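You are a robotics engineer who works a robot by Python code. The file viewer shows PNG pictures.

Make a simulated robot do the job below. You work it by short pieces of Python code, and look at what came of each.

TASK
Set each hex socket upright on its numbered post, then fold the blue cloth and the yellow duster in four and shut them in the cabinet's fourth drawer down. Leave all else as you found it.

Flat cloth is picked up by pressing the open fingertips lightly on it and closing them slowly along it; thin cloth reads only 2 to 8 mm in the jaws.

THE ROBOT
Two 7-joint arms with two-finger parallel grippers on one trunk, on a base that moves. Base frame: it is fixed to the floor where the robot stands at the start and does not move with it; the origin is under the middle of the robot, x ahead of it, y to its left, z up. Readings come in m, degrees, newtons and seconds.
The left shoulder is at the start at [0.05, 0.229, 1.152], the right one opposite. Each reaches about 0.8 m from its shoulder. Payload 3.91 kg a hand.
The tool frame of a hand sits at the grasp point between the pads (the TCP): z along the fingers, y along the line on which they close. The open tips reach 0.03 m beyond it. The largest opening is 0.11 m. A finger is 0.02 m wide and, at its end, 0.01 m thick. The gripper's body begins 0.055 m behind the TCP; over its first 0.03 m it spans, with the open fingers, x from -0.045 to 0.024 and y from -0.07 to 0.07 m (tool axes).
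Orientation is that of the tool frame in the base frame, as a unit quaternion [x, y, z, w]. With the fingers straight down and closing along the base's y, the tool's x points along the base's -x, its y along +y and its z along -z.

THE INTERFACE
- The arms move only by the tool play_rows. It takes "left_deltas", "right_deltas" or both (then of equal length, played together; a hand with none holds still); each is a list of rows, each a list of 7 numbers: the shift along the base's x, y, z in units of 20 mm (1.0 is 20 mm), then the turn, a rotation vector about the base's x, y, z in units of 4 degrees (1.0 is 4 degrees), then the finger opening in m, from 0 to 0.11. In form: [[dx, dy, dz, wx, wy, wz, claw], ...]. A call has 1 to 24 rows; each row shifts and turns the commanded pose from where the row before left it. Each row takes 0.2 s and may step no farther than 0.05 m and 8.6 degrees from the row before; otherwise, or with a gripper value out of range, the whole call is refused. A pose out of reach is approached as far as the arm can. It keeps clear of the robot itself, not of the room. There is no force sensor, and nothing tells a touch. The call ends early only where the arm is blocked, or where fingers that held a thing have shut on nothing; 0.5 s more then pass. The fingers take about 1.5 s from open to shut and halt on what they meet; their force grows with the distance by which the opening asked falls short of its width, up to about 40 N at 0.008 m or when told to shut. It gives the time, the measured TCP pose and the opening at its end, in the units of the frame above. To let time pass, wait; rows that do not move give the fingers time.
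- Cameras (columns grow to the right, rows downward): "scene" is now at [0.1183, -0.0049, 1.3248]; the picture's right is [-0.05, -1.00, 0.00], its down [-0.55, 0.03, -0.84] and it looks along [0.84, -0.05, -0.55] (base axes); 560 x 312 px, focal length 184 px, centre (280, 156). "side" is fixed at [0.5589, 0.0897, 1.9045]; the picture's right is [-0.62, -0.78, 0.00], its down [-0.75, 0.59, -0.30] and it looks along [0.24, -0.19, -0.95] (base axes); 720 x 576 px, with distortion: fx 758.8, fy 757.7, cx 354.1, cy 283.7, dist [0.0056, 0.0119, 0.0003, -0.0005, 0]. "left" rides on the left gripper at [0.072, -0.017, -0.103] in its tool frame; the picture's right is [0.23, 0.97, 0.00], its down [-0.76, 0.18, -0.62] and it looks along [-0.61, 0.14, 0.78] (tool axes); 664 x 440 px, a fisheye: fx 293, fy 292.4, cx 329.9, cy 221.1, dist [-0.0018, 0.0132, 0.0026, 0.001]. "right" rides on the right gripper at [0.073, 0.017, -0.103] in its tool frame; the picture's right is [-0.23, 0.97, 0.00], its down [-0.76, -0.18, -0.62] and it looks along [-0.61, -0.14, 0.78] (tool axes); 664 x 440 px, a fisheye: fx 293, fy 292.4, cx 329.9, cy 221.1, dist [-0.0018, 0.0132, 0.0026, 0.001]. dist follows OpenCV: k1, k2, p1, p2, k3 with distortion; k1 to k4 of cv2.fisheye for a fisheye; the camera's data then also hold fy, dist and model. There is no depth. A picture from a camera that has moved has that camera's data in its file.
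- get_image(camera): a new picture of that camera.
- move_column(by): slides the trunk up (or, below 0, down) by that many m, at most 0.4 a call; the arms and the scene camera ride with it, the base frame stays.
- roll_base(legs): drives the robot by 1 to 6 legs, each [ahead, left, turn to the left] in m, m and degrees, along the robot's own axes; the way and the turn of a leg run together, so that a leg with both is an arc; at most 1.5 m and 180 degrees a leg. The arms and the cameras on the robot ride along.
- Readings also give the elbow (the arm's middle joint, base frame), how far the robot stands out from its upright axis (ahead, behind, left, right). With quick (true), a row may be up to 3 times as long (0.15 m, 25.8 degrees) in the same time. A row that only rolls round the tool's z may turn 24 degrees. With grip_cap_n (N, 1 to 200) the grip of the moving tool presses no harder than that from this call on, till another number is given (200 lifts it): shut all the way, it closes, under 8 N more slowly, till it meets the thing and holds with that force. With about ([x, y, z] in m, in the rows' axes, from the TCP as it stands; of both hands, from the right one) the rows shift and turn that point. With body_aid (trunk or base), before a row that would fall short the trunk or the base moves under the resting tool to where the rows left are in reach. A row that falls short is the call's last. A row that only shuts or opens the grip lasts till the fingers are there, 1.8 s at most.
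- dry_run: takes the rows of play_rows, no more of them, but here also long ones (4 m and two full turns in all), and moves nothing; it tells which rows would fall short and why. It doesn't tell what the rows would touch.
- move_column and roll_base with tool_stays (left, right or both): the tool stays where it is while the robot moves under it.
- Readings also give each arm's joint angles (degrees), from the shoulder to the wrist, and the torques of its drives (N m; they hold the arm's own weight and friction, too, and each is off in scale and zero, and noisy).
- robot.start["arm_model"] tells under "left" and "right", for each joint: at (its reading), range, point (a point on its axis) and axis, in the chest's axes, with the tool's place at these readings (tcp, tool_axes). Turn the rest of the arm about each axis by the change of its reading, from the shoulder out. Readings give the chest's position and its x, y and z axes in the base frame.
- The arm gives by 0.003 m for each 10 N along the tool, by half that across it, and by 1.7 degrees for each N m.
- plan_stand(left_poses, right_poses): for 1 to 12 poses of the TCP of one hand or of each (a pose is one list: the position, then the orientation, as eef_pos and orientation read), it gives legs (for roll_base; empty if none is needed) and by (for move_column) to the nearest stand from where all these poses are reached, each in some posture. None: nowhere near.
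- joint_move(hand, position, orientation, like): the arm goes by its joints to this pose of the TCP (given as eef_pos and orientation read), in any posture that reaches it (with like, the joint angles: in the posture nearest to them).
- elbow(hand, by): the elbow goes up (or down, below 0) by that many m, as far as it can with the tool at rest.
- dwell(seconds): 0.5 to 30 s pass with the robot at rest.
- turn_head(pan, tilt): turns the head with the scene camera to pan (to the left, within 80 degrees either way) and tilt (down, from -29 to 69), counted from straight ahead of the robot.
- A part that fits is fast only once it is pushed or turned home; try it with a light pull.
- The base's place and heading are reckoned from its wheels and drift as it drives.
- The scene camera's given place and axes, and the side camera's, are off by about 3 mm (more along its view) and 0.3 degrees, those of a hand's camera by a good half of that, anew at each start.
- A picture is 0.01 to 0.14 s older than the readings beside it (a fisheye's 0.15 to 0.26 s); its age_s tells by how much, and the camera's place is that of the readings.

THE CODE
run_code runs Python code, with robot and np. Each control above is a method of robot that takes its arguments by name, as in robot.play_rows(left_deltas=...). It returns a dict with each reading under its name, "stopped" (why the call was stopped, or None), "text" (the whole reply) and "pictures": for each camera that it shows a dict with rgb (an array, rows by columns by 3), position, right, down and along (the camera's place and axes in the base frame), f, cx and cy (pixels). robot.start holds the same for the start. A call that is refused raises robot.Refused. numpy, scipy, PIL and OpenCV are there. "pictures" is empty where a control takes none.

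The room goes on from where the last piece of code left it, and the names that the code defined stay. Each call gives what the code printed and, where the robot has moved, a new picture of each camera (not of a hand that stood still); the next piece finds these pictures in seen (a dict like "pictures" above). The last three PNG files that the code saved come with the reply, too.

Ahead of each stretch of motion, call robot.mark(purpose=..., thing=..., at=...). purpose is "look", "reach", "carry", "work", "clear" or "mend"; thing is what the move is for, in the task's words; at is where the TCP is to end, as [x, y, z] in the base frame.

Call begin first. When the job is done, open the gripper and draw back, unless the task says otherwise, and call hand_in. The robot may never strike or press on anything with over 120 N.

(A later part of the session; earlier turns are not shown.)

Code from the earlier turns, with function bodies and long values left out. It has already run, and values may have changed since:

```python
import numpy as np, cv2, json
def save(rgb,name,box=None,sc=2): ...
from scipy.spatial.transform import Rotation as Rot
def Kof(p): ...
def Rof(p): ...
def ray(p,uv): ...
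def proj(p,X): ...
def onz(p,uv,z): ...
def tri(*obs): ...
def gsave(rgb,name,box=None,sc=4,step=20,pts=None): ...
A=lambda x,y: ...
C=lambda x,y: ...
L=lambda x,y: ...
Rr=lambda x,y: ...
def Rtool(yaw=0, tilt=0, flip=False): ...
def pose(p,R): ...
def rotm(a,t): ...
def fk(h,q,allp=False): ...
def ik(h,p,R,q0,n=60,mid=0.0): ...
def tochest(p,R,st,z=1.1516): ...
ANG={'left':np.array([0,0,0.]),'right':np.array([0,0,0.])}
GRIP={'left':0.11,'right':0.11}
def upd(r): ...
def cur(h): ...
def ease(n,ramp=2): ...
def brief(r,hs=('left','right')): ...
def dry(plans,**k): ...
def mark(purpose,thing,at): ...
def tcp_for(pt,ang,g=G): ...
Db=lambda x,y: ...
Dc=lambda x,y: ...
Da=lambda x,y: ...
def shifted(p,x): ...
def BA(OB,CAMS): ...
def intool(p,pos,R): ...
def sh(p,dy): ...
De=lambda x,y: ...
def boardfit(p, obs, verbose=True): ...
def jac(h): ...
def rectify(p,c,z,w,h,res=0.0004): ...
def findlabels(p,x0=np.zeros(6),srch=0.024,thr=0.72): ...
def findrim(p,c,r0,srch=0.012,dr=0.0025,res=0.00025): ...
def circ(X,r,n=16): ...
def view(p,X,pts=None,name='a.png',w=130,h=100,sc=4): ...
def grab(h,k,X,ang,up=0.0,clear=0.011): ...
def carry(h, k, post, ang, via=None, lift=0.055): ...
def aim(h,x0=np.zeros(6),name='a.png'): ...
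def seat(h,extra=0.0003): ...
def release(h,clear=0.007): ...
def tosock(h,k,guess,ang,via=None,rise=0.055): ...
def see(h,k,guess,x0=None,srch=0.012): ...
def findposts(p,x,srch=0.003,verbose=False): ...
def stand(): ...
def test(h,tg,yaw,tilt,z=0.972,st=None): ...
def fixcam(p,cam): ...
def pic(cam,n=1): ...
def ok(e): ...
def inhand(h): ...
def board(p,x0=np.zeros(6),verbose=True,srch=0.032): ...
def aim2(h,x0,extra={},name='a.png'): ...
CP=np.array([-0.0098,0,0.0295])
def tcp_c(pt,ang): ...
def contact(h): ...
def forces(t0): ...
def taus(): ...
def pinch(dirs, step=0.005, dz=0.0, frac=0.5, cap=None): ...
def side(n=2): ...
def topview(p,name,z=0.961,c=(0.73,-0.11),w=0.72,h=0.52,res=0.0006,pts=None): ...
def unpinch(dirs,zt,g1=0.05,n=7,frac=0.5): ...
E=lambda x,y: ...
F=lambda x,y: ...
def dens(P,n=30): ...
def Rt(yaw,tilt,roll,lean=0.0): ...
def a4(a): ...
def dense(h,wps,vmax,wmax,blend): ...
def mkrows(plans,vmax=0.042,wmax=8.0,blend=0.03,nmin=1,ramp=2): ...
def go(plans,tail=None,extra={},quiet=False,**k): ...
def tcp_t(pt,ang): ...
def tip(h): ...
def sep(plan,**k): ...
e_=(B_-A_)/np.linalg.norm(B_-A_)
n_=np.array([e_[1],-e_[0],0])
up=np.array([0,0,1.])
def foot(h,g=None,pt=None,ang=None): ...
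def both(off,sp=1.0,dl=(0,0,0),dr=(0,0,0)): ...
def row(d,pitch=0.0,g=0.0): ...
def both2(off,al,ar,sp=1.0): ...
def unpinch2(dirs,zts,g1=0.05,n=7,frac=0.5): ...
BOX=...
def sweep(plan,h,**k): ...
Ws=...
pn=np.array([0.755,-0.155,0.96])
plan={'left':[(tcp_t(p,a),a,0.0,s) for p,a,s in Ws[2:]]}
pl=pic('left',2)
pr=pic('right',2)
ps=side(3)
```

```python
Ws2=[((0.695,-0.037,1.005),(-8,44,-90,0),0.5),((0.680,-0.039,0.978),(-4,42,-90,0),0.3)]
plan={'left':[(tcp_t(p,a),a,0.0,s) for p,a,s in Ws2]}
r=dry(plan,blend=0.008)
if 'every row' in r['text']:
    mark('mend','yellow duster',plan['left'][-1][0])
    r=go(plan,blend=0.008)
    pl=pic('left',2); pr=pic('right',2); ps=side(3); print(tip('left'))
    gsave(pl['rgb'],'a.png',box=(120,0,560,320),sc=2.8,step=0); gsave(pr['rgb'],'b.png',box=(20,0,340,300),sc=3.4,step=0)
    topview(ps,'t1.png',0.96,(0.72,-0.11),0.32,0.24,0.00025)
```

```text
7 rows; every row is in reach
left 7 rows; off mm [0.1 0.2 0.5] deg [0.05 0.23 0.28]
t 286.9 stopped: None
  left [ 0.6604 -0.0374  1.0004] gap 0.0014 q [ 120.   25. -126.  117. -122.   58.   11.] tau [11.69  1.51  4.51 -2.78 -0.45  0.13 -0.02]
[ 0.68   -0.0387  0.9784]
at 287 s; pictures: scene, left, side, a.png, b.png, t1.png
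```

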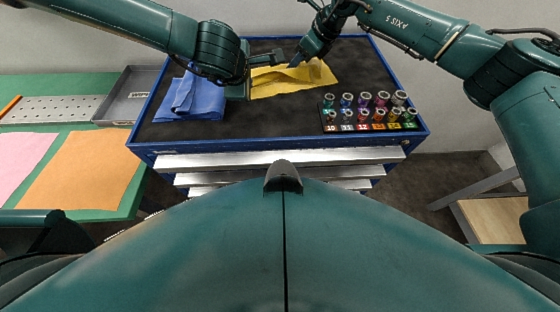

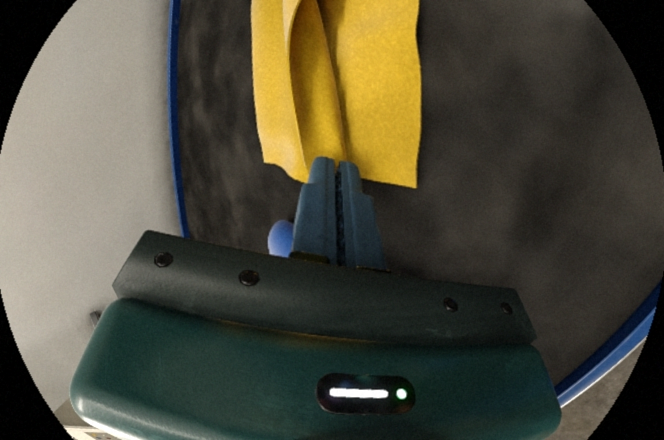

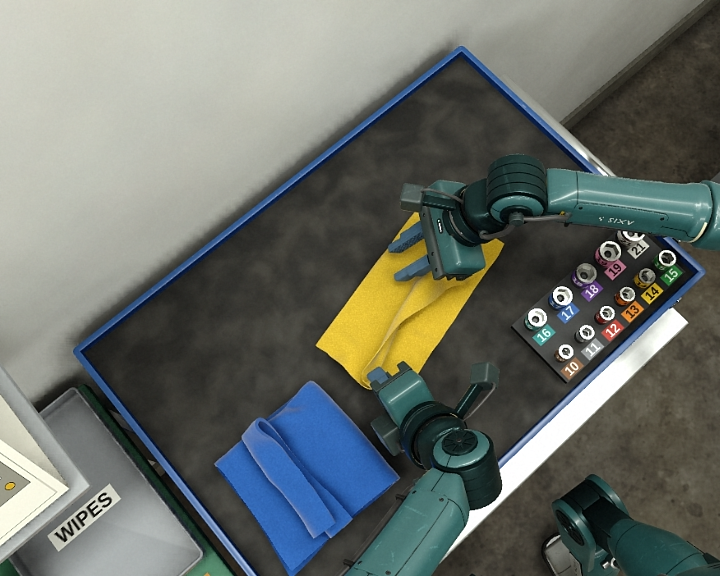

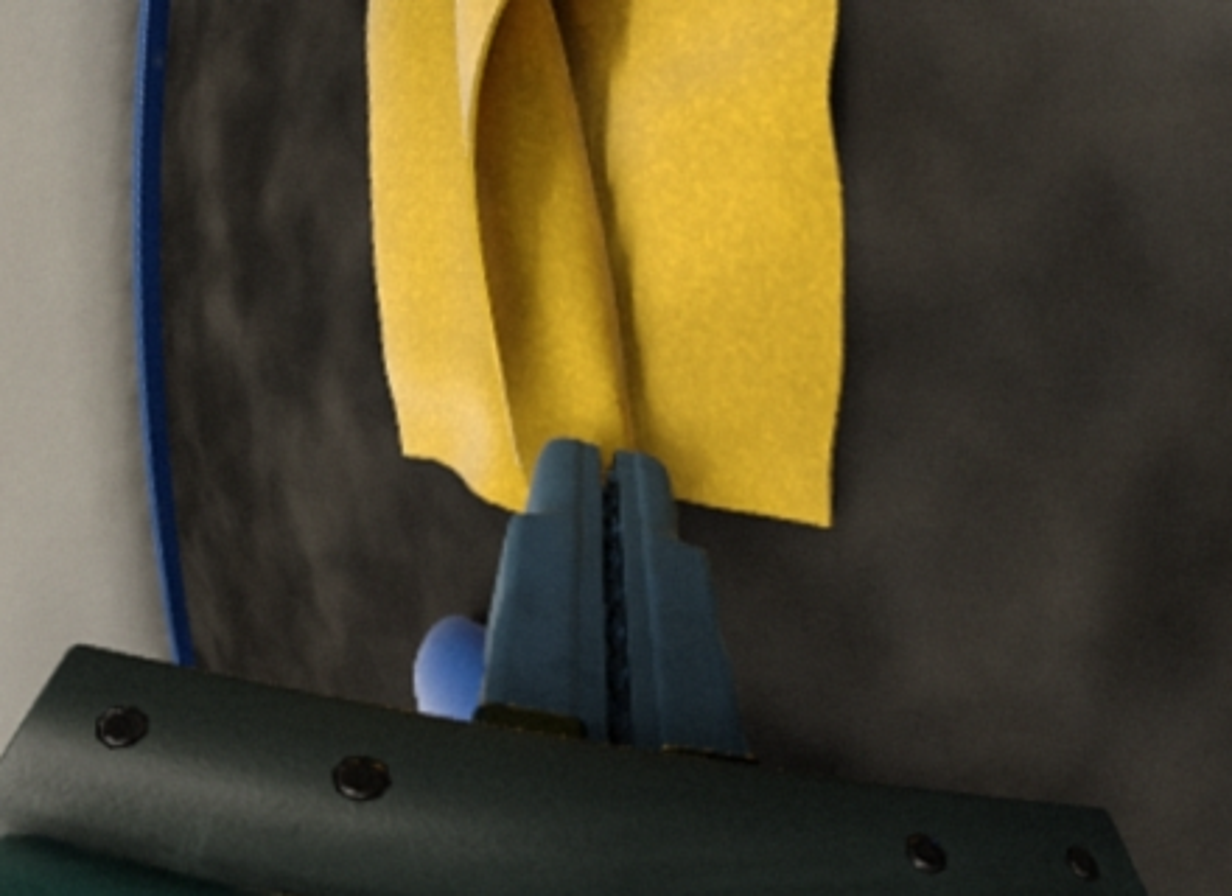

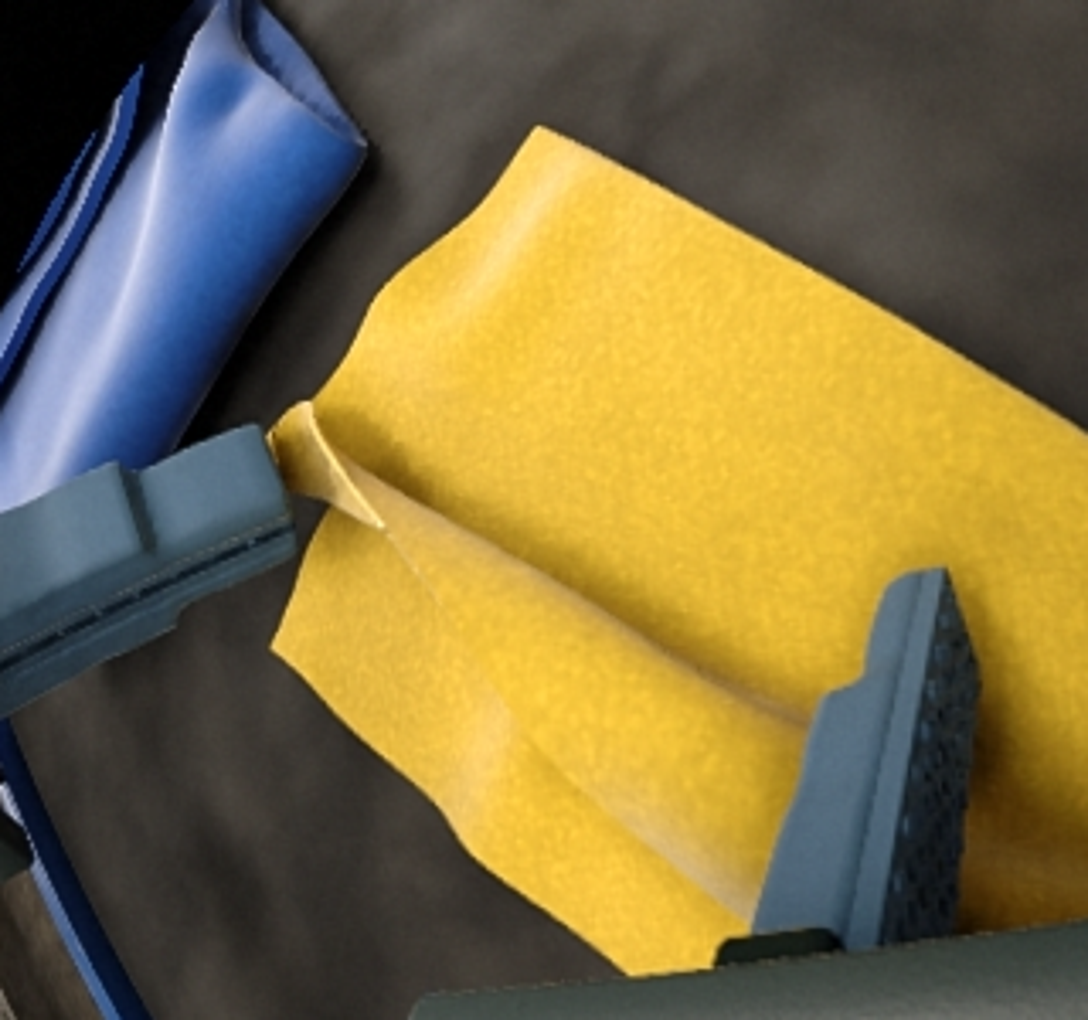

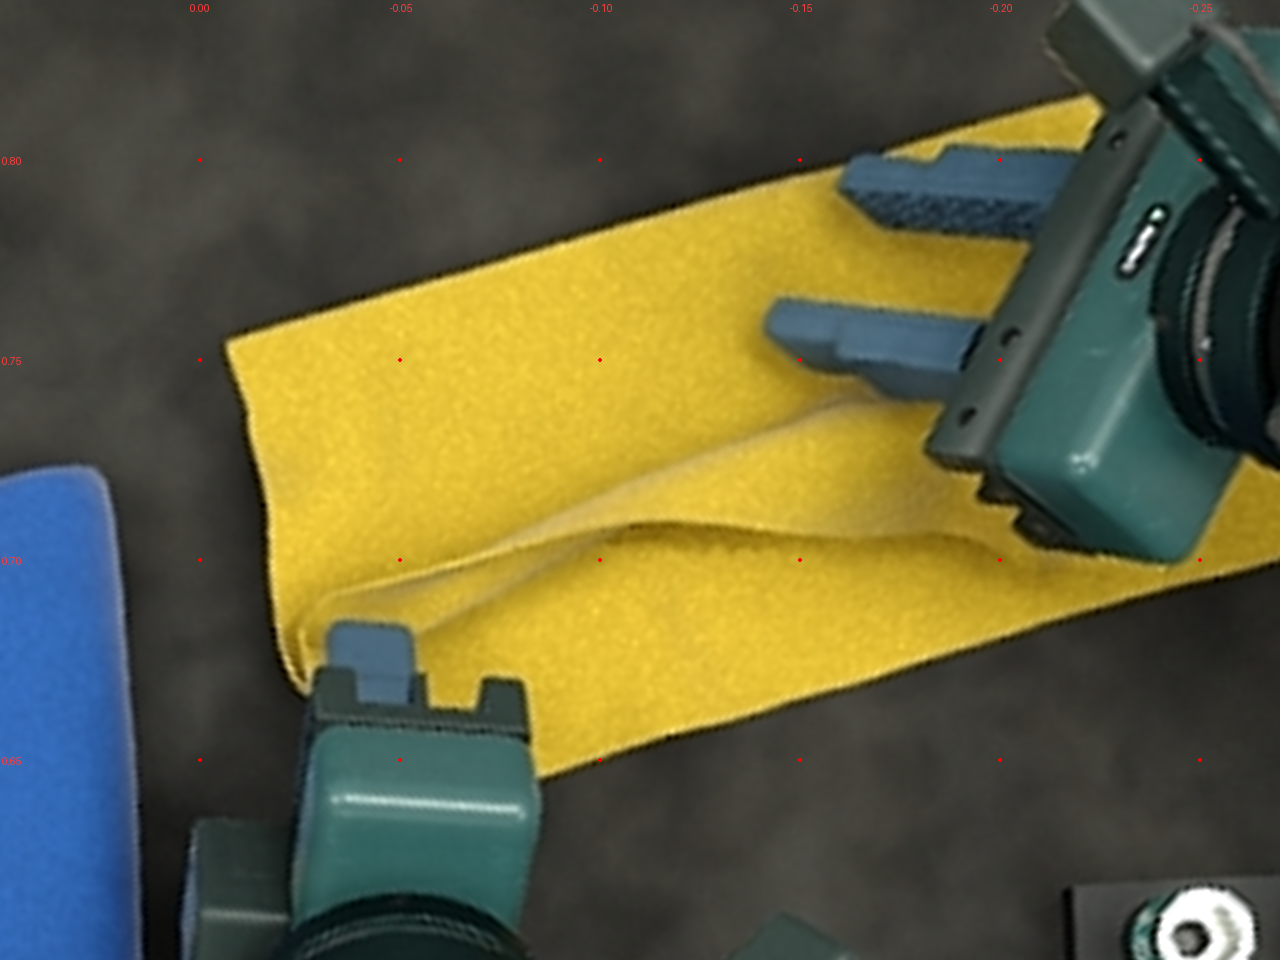

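```python
a0=(-4,42,-90,0); a1=(-4,36,-90,0)
plan={'left':[(tcp_t((0.679,-0.039,0.981),a0),a0,0.022,0.3),(tcp_t((0.655,-0.042,0.986),a0),a0,0.022,0.5),(tcp_t((0.635,-0.045,1.015),a1),a1,0.022)]}
mark('clear','yellow duster',plan['left'][-1][0])
r=upd(robot.play_rows(left_deltas=[[0,0,0.1,0,0,0,0.018]])); GRIP['left']=0.018
r=go(plan,blend=0.01)
pl=pic('left',2); pr=pic('right',2); ps=side(3); print(tip('left'))
gsave(pl['rgb'],'a.png',box=(120,0,560,320),sc=2.8,step=0); gsave(pr['rgb'],'b.png',box=(20,0,340,300),sc=3.4,step=0)
topview(ps,'t1.png',0.96,(0.72,-0.11),0.32,0.24,0.00025)
```

```text
left 5 rows; off mm [ 0.1 -0.1  1.5] deg [-0.08  0.16 -0.2 ]
t 289.1 stopped: None
  left [ 0.6178 -0.0439  1.0404] gap 0.0213 q [ 128.   26. -121.  122. -106.   61.    5.] tau [10.82  0.25  4.71 -3.37 -0.34  0.08 -0.02]
[ 0.635  -0.0452  1.0165]
at 289 s; pictures: scene, left, side, a.png, b.png, t1.png
```

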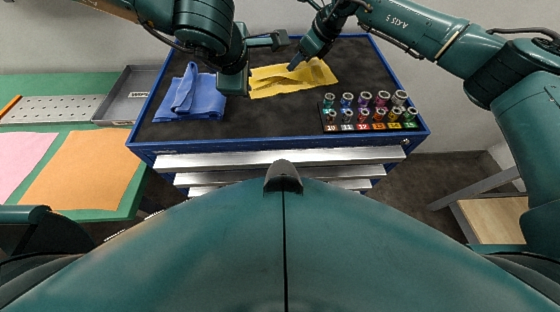

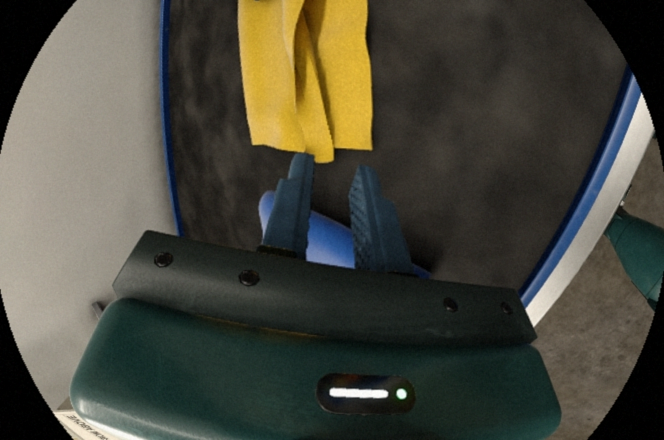

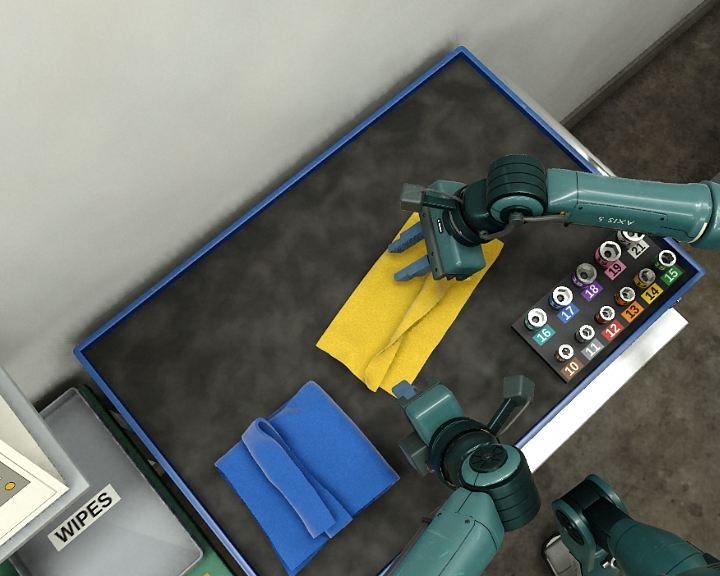

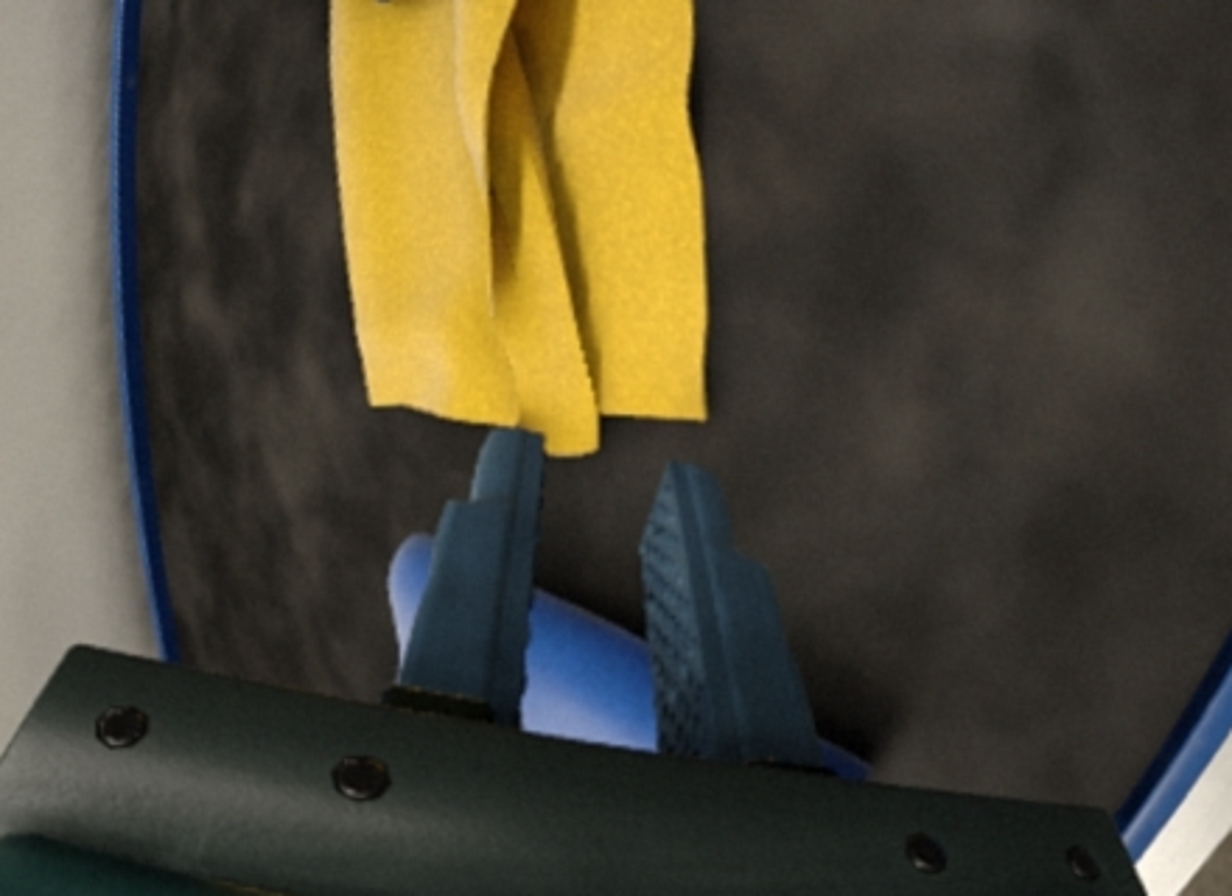

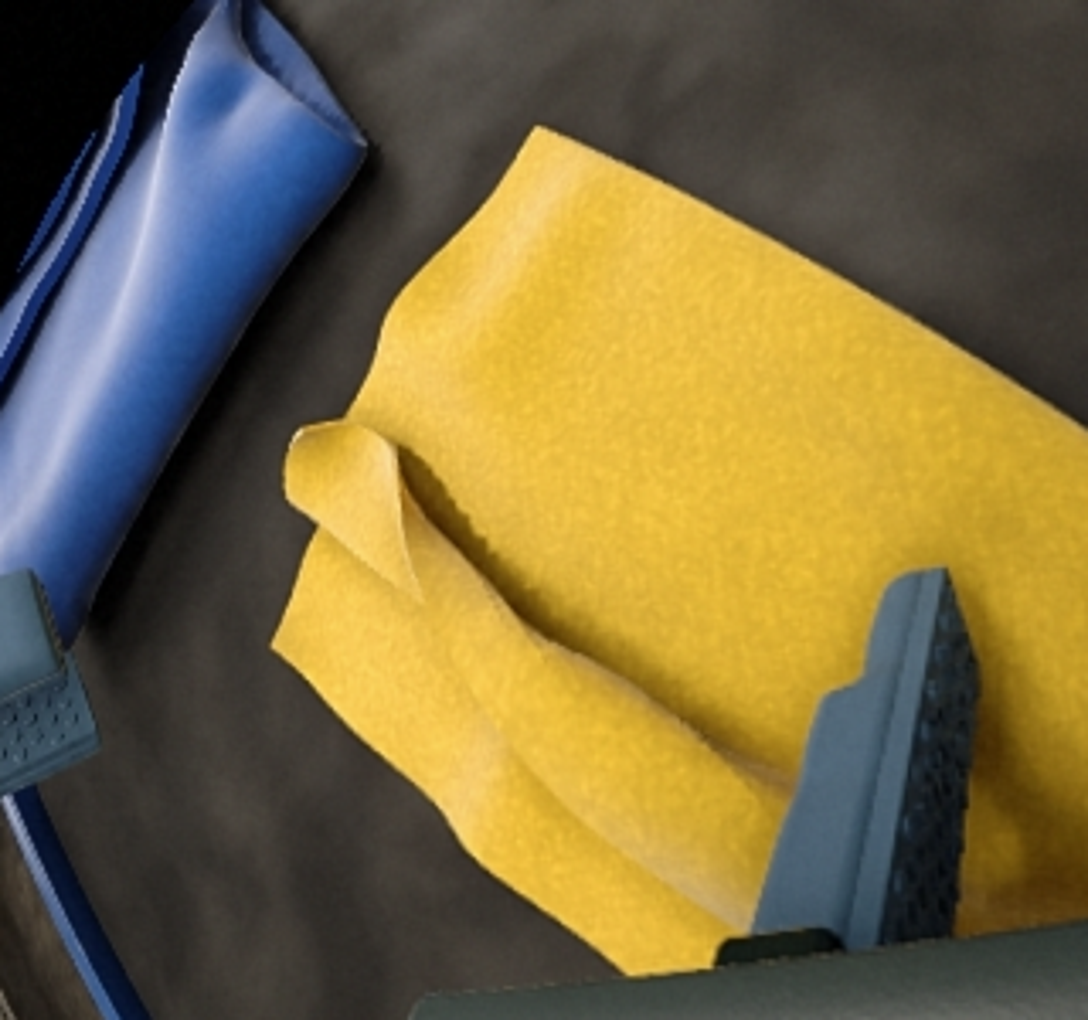

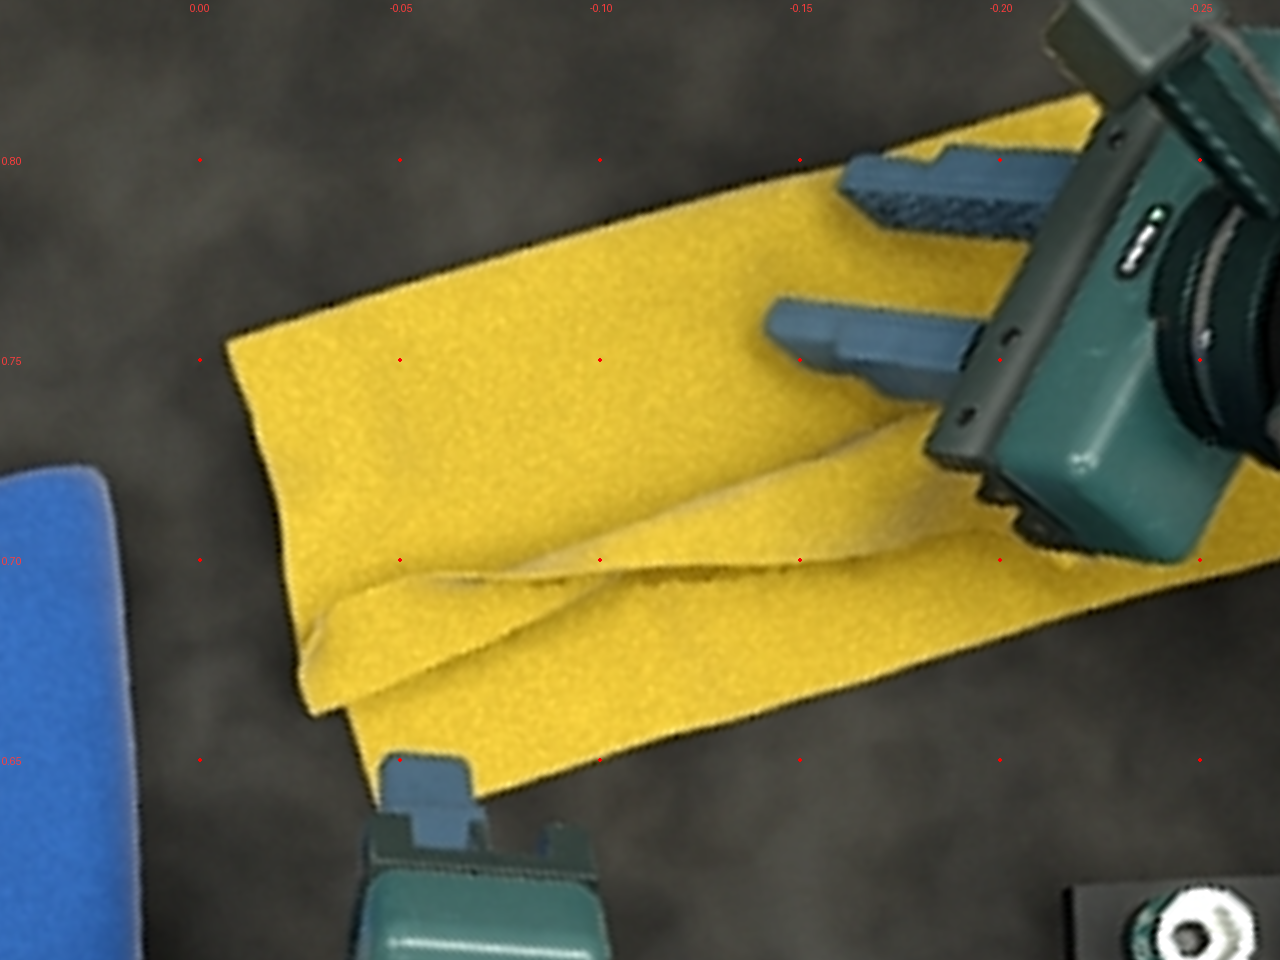

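```python
A_=np.array([0.7555,-0.007,0])
sL=A_+e_*0.012+n_*0.0275+[0.004,0,0.9558]; sR=A_+e_*0.148+n_*0.0275+[-0.002,0.003,0.957]
aL=(-76,18,-180,-1.2); aR=(98,30,180,1.2)
# same attitude written in the other angle set
print(np.degrees(Rot.from_matrix(Rt(*ANG['left'])@Rt(-94,0,-180,36).T).magnitude()))
ANG['left']=np.array([-94.,0,-180,36])
r0=contact('right').copy(); aR0=tuple(ANG['right'])
planS={'left':[(tcp_c(sL+up*0.045+n_*0.02,aL),aL,0.014),(tcp_c(sL+up*0.012,aL),aL,0.014,0.6)],
       'right':[(tcp_c(r0+up*0.02-n_*0.003,aR0),aR0,0.028,0.5),(tcp_c(sR+up*0.022-n_*0.003,aR),aR,0.014),(tcp_c(sR+up*0.012,aR),aR,0.014,0.6)]}
r=dry(planS,blend=0.012)
p2={'left':planS['left']+[(tcp_c(sL,aL),aL,0.014),(tcp_c(sL+n_*0.045,aL),aL,0.1)],'right':planS['right']+[(tcp_c(sR,aR),aR,0.014),(tcp_c(sR+n_*0.045,aR),aR,0.1)]}
r=dry(p2,blend=0.012)
for (p,R,g),(q,S,_) in zip(sweep(planS,'left',blend=0.012),sweep(planS,'right',blend=0.012)):
    print((p+R@CP).round(3),(q+S@CP).round(3),'cams %.3f'%np.linalg.norm(p+R@[0.072,-0.017,-0.103]-q-S@[0.073,0.017,-0.103]))
```

```text
7.033358937717738e-15
9 rows; every row is in reach
14 rows; every row is in reach
[ 0.641 -0.035  1.015] [ 0.772 -0.164  0.966] cams 0.220
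[ 0.651 -0.033  1.013] [ 0.773 -0.163  0.976] cams 0.201
[ 0.665 -0.032  1.009] [ 0.772 -0.161  0.979] cams 0.173
[ 0.679 -0.031  1.006] [ 0.771 -0.159  0.98 ] cams 0.146
[ 0.693 -0.03   1.004] [ 0.769 -0.158  0.98 ] cams 0.123
[ 0.707 -0.03   1.002] [ 0.767 -0.156  0.979] cams 0.106
[ 0.724 -0.028  0.988] [ 0.765 -0.155  0.978] cams 0.096
[ 0.732 -0.026  0.975] [ 0.763 -0.154  0.975] cams 0.092
[ 0.736 -0.025  0.968] [ 0.761 -0.154  0.969] cams 0.092
at 289 s; pictures: scene, side
```

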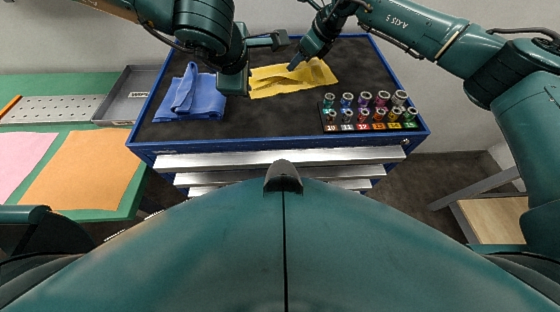

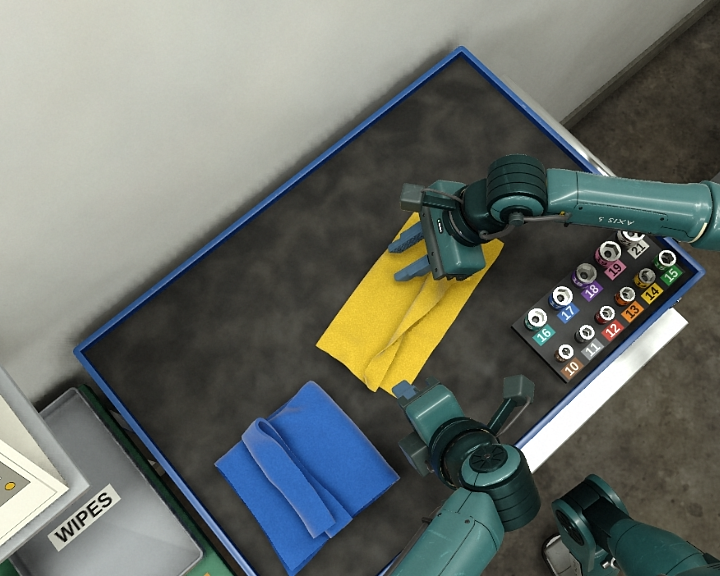

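```python
planS={'left':[(tcp_c(sL+up*0.05+n_*0.02,aL),aL,0.014),(tcp_c(sL+up*0.012,aL),aL,0.014,0.6),(tcp_c(sL,aL),aL,0.014,0.25)],
       'right':[(tcp_c(r0+up*0.02-n_*0.003,aR0),aR0,0.028,0.5),(tcp_c(sR+up*0.022-n_*0.003,aR),aR,0.014),(tcp_c(sR+up*0.012,aR),aR,0.014,0.6),(tcp_c(sR+up*0.004,aR),aR,0.014,0.25)]}
mark('mend','yellow duster',planS['left'][-1][0])
r=go(planS,blend=0.012)
print(contact('left'),contact('right'),sL,sR)
pl=pic('left',2); pr=pic('right',2); ps=side(3)
topview(ps,'t1.png',0.96,(0.72,-0.13),0.36,0.24,0.0003)
```

```text
left 10 rows; off mm [ 0.3 -0.9  2.7] deg [-0.24 -0.43 -0.14]
right 10 rows; off mm [-0.5 -0.5  0.4] deg [-0.12 -0.65 -0.04]
t 291.5 stopped: None
  left [ 0.7365 -0.026   0.9896] gap 0.0126 q [ 103.   25. -110.   71.  -62.   66.  -37.] tau [12.96  0.69  3.43 -1.11  0.08  0.02  0.07]
  right [ 0.7623 -0.1609  0.9918] gap 0.0136 q [ 85.  13. -77.  47. -75.  84. -65.] tau [13.8  -0.05  3.19  1.16 -0.01  0.19 -0.07]
[ 0.7361 -0.0261  0.9585] [ 0.7611 -0.1549  0.9613] [ 0.7356 -0.0251  0.9558] [ 0.7613 -0.1543  0.957 ]
at 292 s; pictures: scene, right, left, side, t1.png
```

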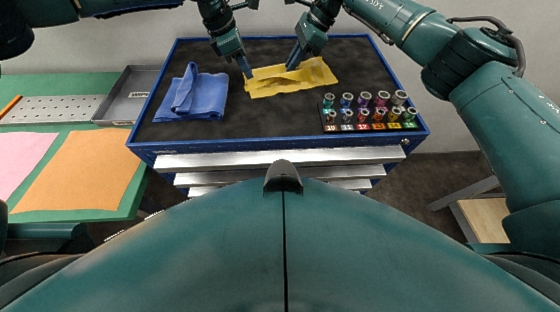

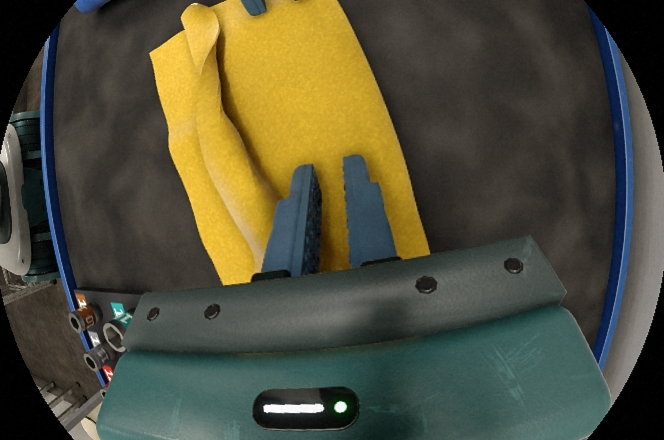

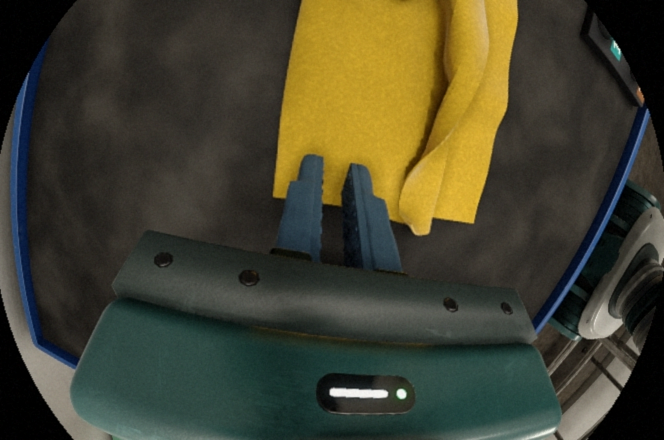

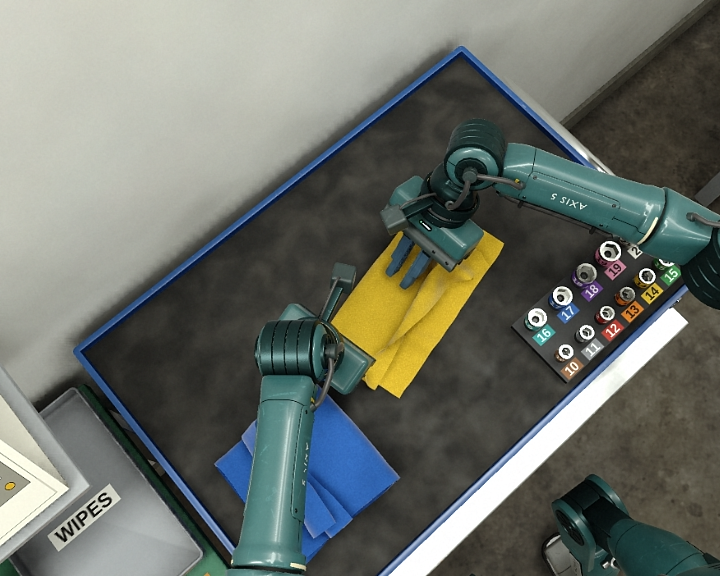

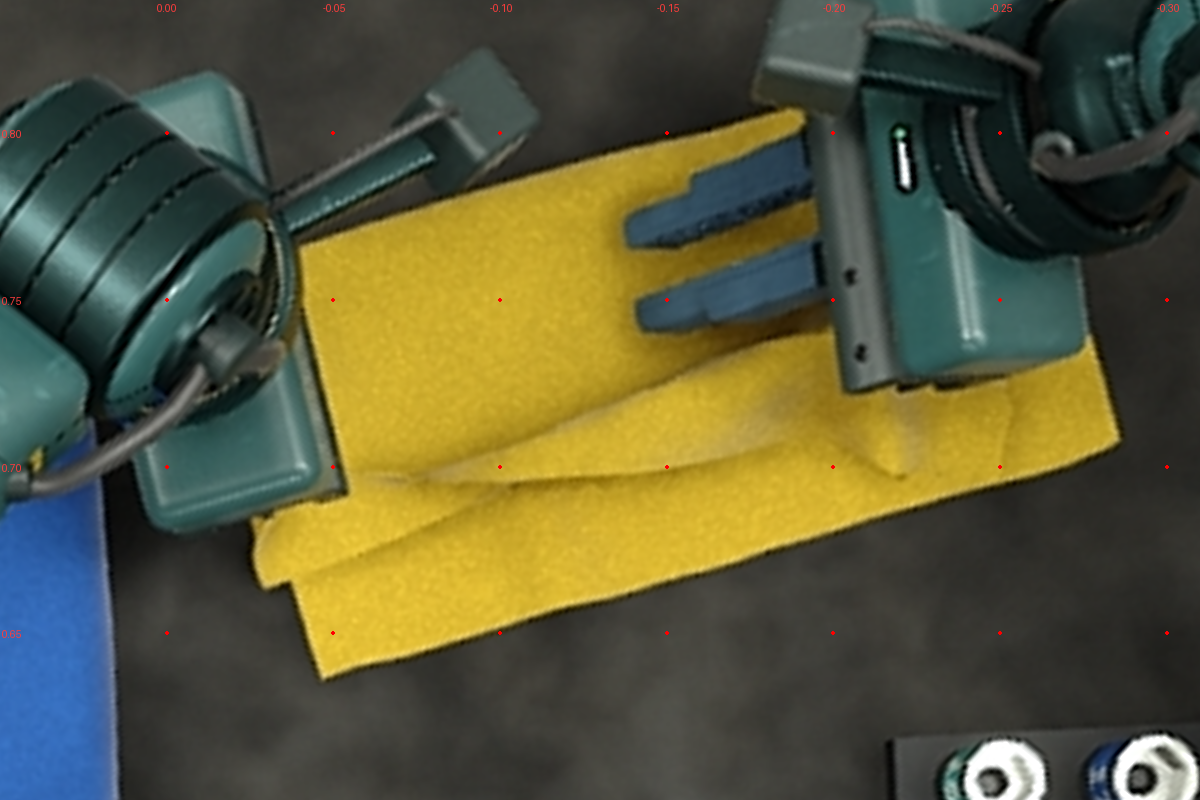

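```python
def spread_rows(ang,fardir,g0,g1,n,dlean=0.0,dz0=0.0):
    def pose(g,l):
        a=(ang[0],ang[1],ang[2],ang[3]+l); R=Rt(*a); y=R[:,1]*np.sign(R[:,1]@fardir)
        return -y*(g/2+0.005)-R@CP,R
    rows=[[0,0,dz0/0.02,0,0,0,g0]]; p,R=pose(g0,0)
    for t in np.linspace(0,1,n+1)[1:]:
        g=g0+(g1-g0)*t; q,S=pose(g,dlean*t)
        rows.append(list((q-p)/0.02)+list(np.degrees(Rot.from_matrix(S@R.T).as_rotvec())/4)+[g]); p,R=q,S
    return [[float(v) for v in a] for a in rows]
rl=spread_rows(aL,-n_,0.014,0.098,10,-0.6,0.0); rr=spread_rows(aR,-n_,0.014,0.095,10,0.6,-0.003)
print(np.array(rl).round(3)[:3],np.array(rr).round(3)[:3])
mark('mend','yellow duster',cur('left')[0]+n_*0.042)
r=upd(robot.play_rows(left_deltas=rl,right_deltas=rr)); brief(r)
ANG['left'][3]-=0.6; ANG['right'][3]+=0.6; GRIP['left']=0.098; GRIP['right']=0.095
print(contact('left'),contact('right'))
pl=pic('left',2); pr=pic('right',2); ps=side(3)
topview(ps,'t1.png',0.96,(0.72,-0.13),0.36,0.24,0.0003)
pc=pic('scene',4); gsave(pc['rgb'],'c.png',box=(200,0,380,130),sc=7,step=0)
```

```text
[[ 0.     0.     0.     0.     0.     0.     0.014]
 [-0.202 -0.05   0.005 -0.004  0.015 -0.     0.022]
 [-0.202 -0.05   0.006 -0.004  0.015  0.     0.031]] [[ 0.     0.    -0.15   0.     0.     0.     0.014]
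 [-0.199 -0.028  0.005 -0.002  0.015  0.     0.022]
 [-0.199 -0.028  0.005 -0.002  0.015 -0.     0.03 ]]
t 294.1 stopped: None
  left [ 0.6978 -0.0352  0.9905] gap 0.0976 q [ 107.   28. -113.   83.  -63.   62.  -29.] tau [11.9  -0.22  4.26 -1.63  0.42  0.19  0.07]
  right [ 0.724  -0.1666  0.9914] gap 0.0948 q [ 83.  21. -77.  65. -76.  81. -56.] tau [11.47  0.53  2.78  0.24  0.04  0.73  0.1 ]
[ 0.6972 -0.0352  0.9594] [ 0.723  -0.1607  0.9609]
at 294 s; pictures: scene, right, left, side, t1.png, c.png
```

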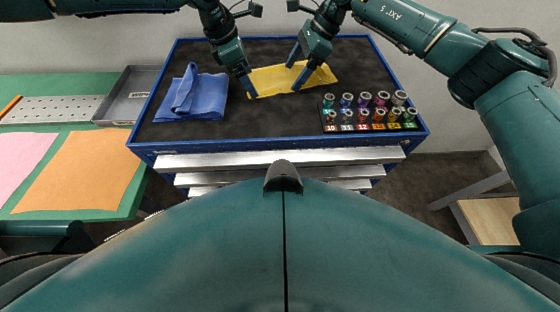

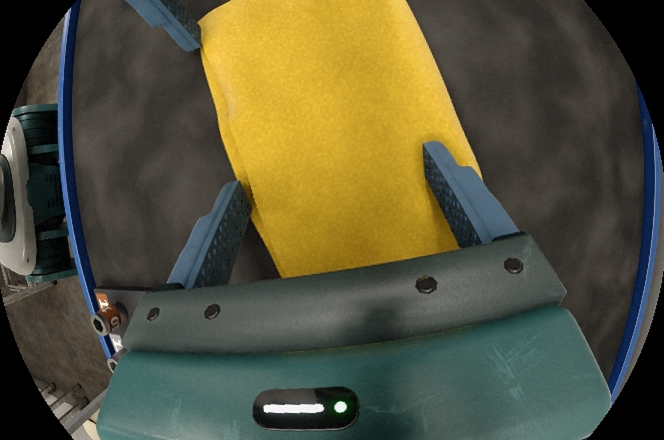

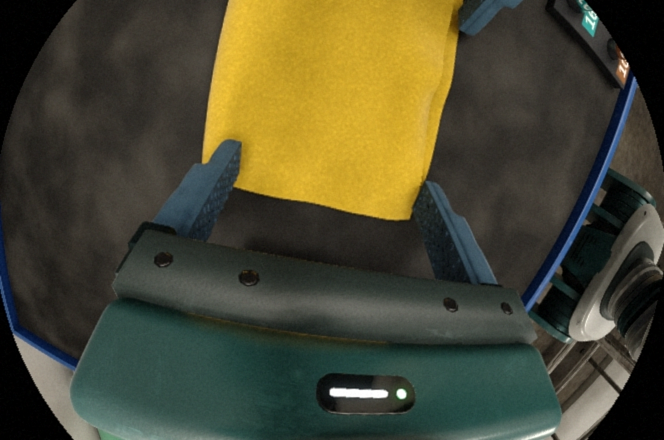

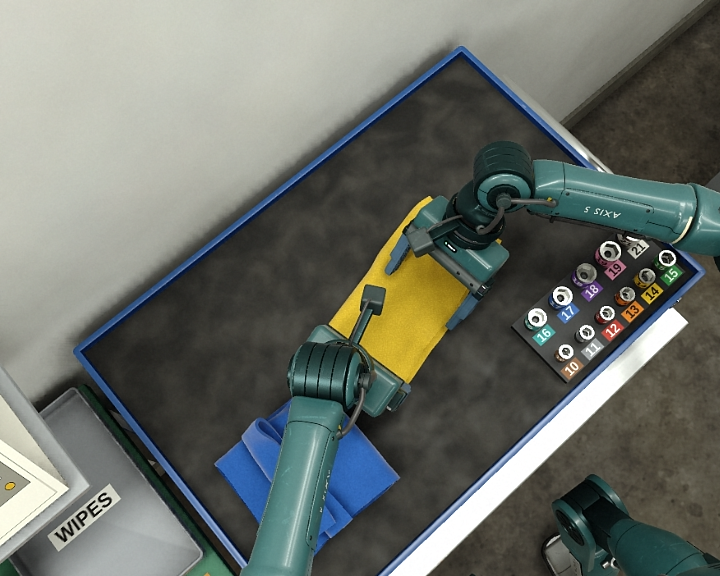

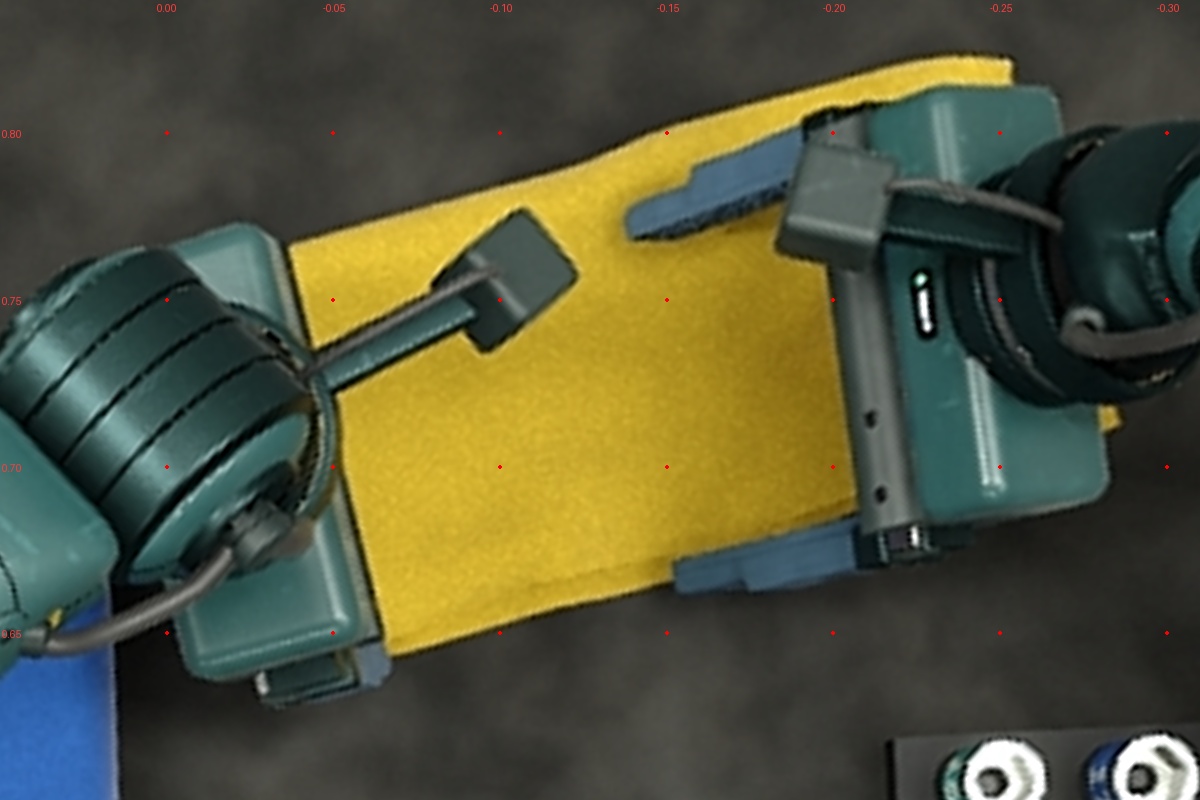

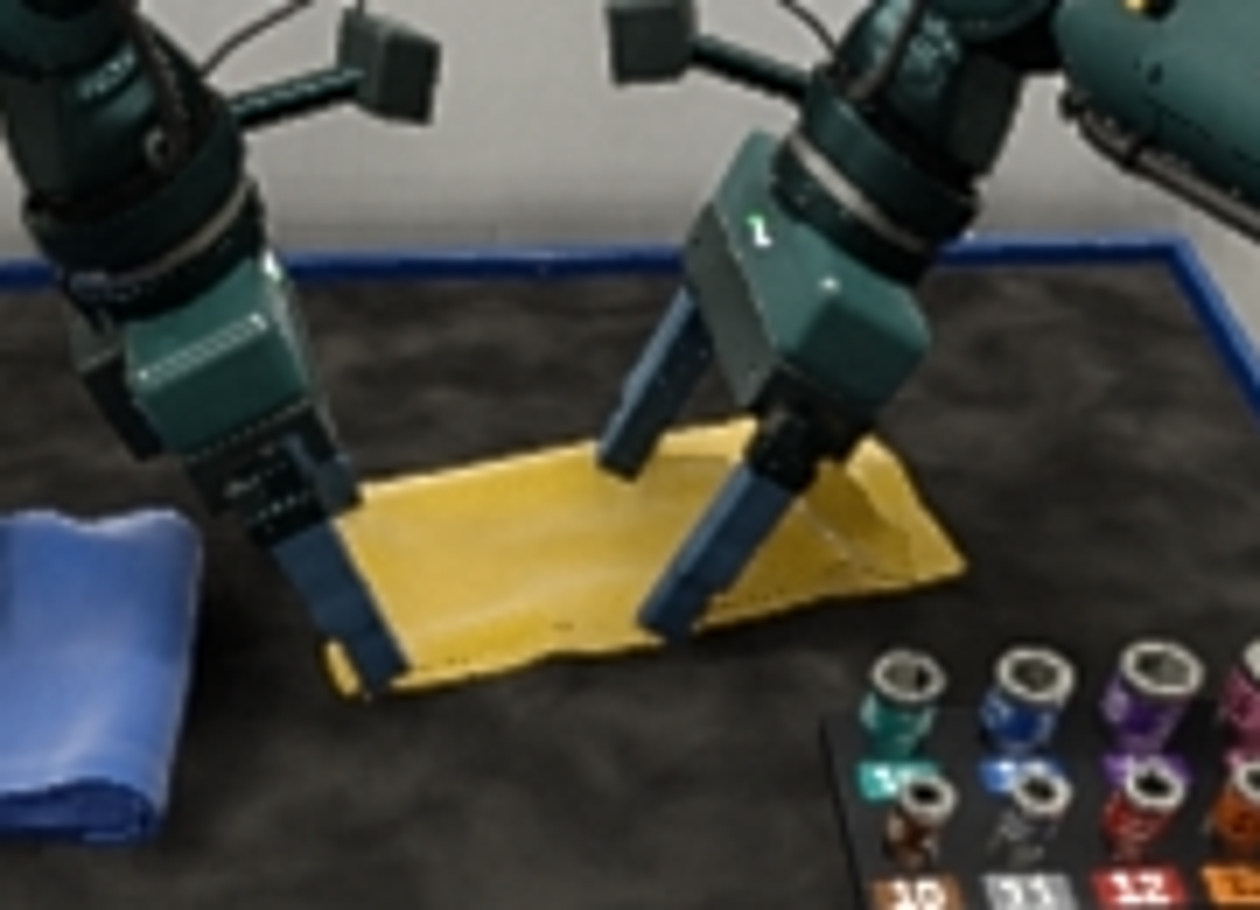

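```python
l0=contact('left').copy(); r0=contact('right').copy(); aL0=tuple(ANG['left']); aR0=tuple(ANG['right'])
bL=(0,16,-180,0); bR=(108,22,180,1.0)
plan={'left':[(tcp_c(l0+up*0.03,aL0),aL0,0.098,0.6),(tcp_c([0.66,0.03,1.035],(-30,16,-180,0)),(-30,16,-180,0),0.04),(tcp_c([0.635,0.068,1.015],bL),bL,0.014)],
      'right':[(tcp_c(r0+up*0.03,aR0),aR0,0.095,0.6),(tcp_c([0.772,-0.215,1.0],bR),bR,0.014)]}
r=dry(plan,blend=0.015)
if 'every row' in r['text']:
    mark('mend','blue cloth',plan['left'][-1][0])
    r=go(plan,blend=0.015)
    pl=pic('left',3); pr=pic('right',3); ps=side(4)
    topview(ps,'t1.png',0.96,(0.69,-0.05),0.54,0.34,0.0004)
    pc=pic('scene',4); gsave(pc['rgb'],'c.png',box=(140,20,360,140),sc=6,step=0)
```

```text
13 rows; every row is in reach
left 13 rows; off mm [-0.8 -0.2 -3.4] deg [-0.89  0.13 -0.24]
right 13 rows; off mm [-0.8 -1.  -5.5] deg [-0.4   1.13 -0.17]
t 297.4 stopped: None
  left [0.6355 0.0678 1.0427] gap 0.0525 q [ 130.   42. -126.  110.  -78.   65.   60.] tau [11.87 -1.08  5.24 -2.89 -0.23 -0.25  0.05]
  right [ 0.7723 -0.2177  1.0255] gap 0.015 q [ 92.  10. -79.  33. -76.  97. -81.] tau [17.38 -0.31  3.65  0.35  0.36  0.08 -0.16]
at 300 s; pictures: scene, right, left, side, t1.png, c.png
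```

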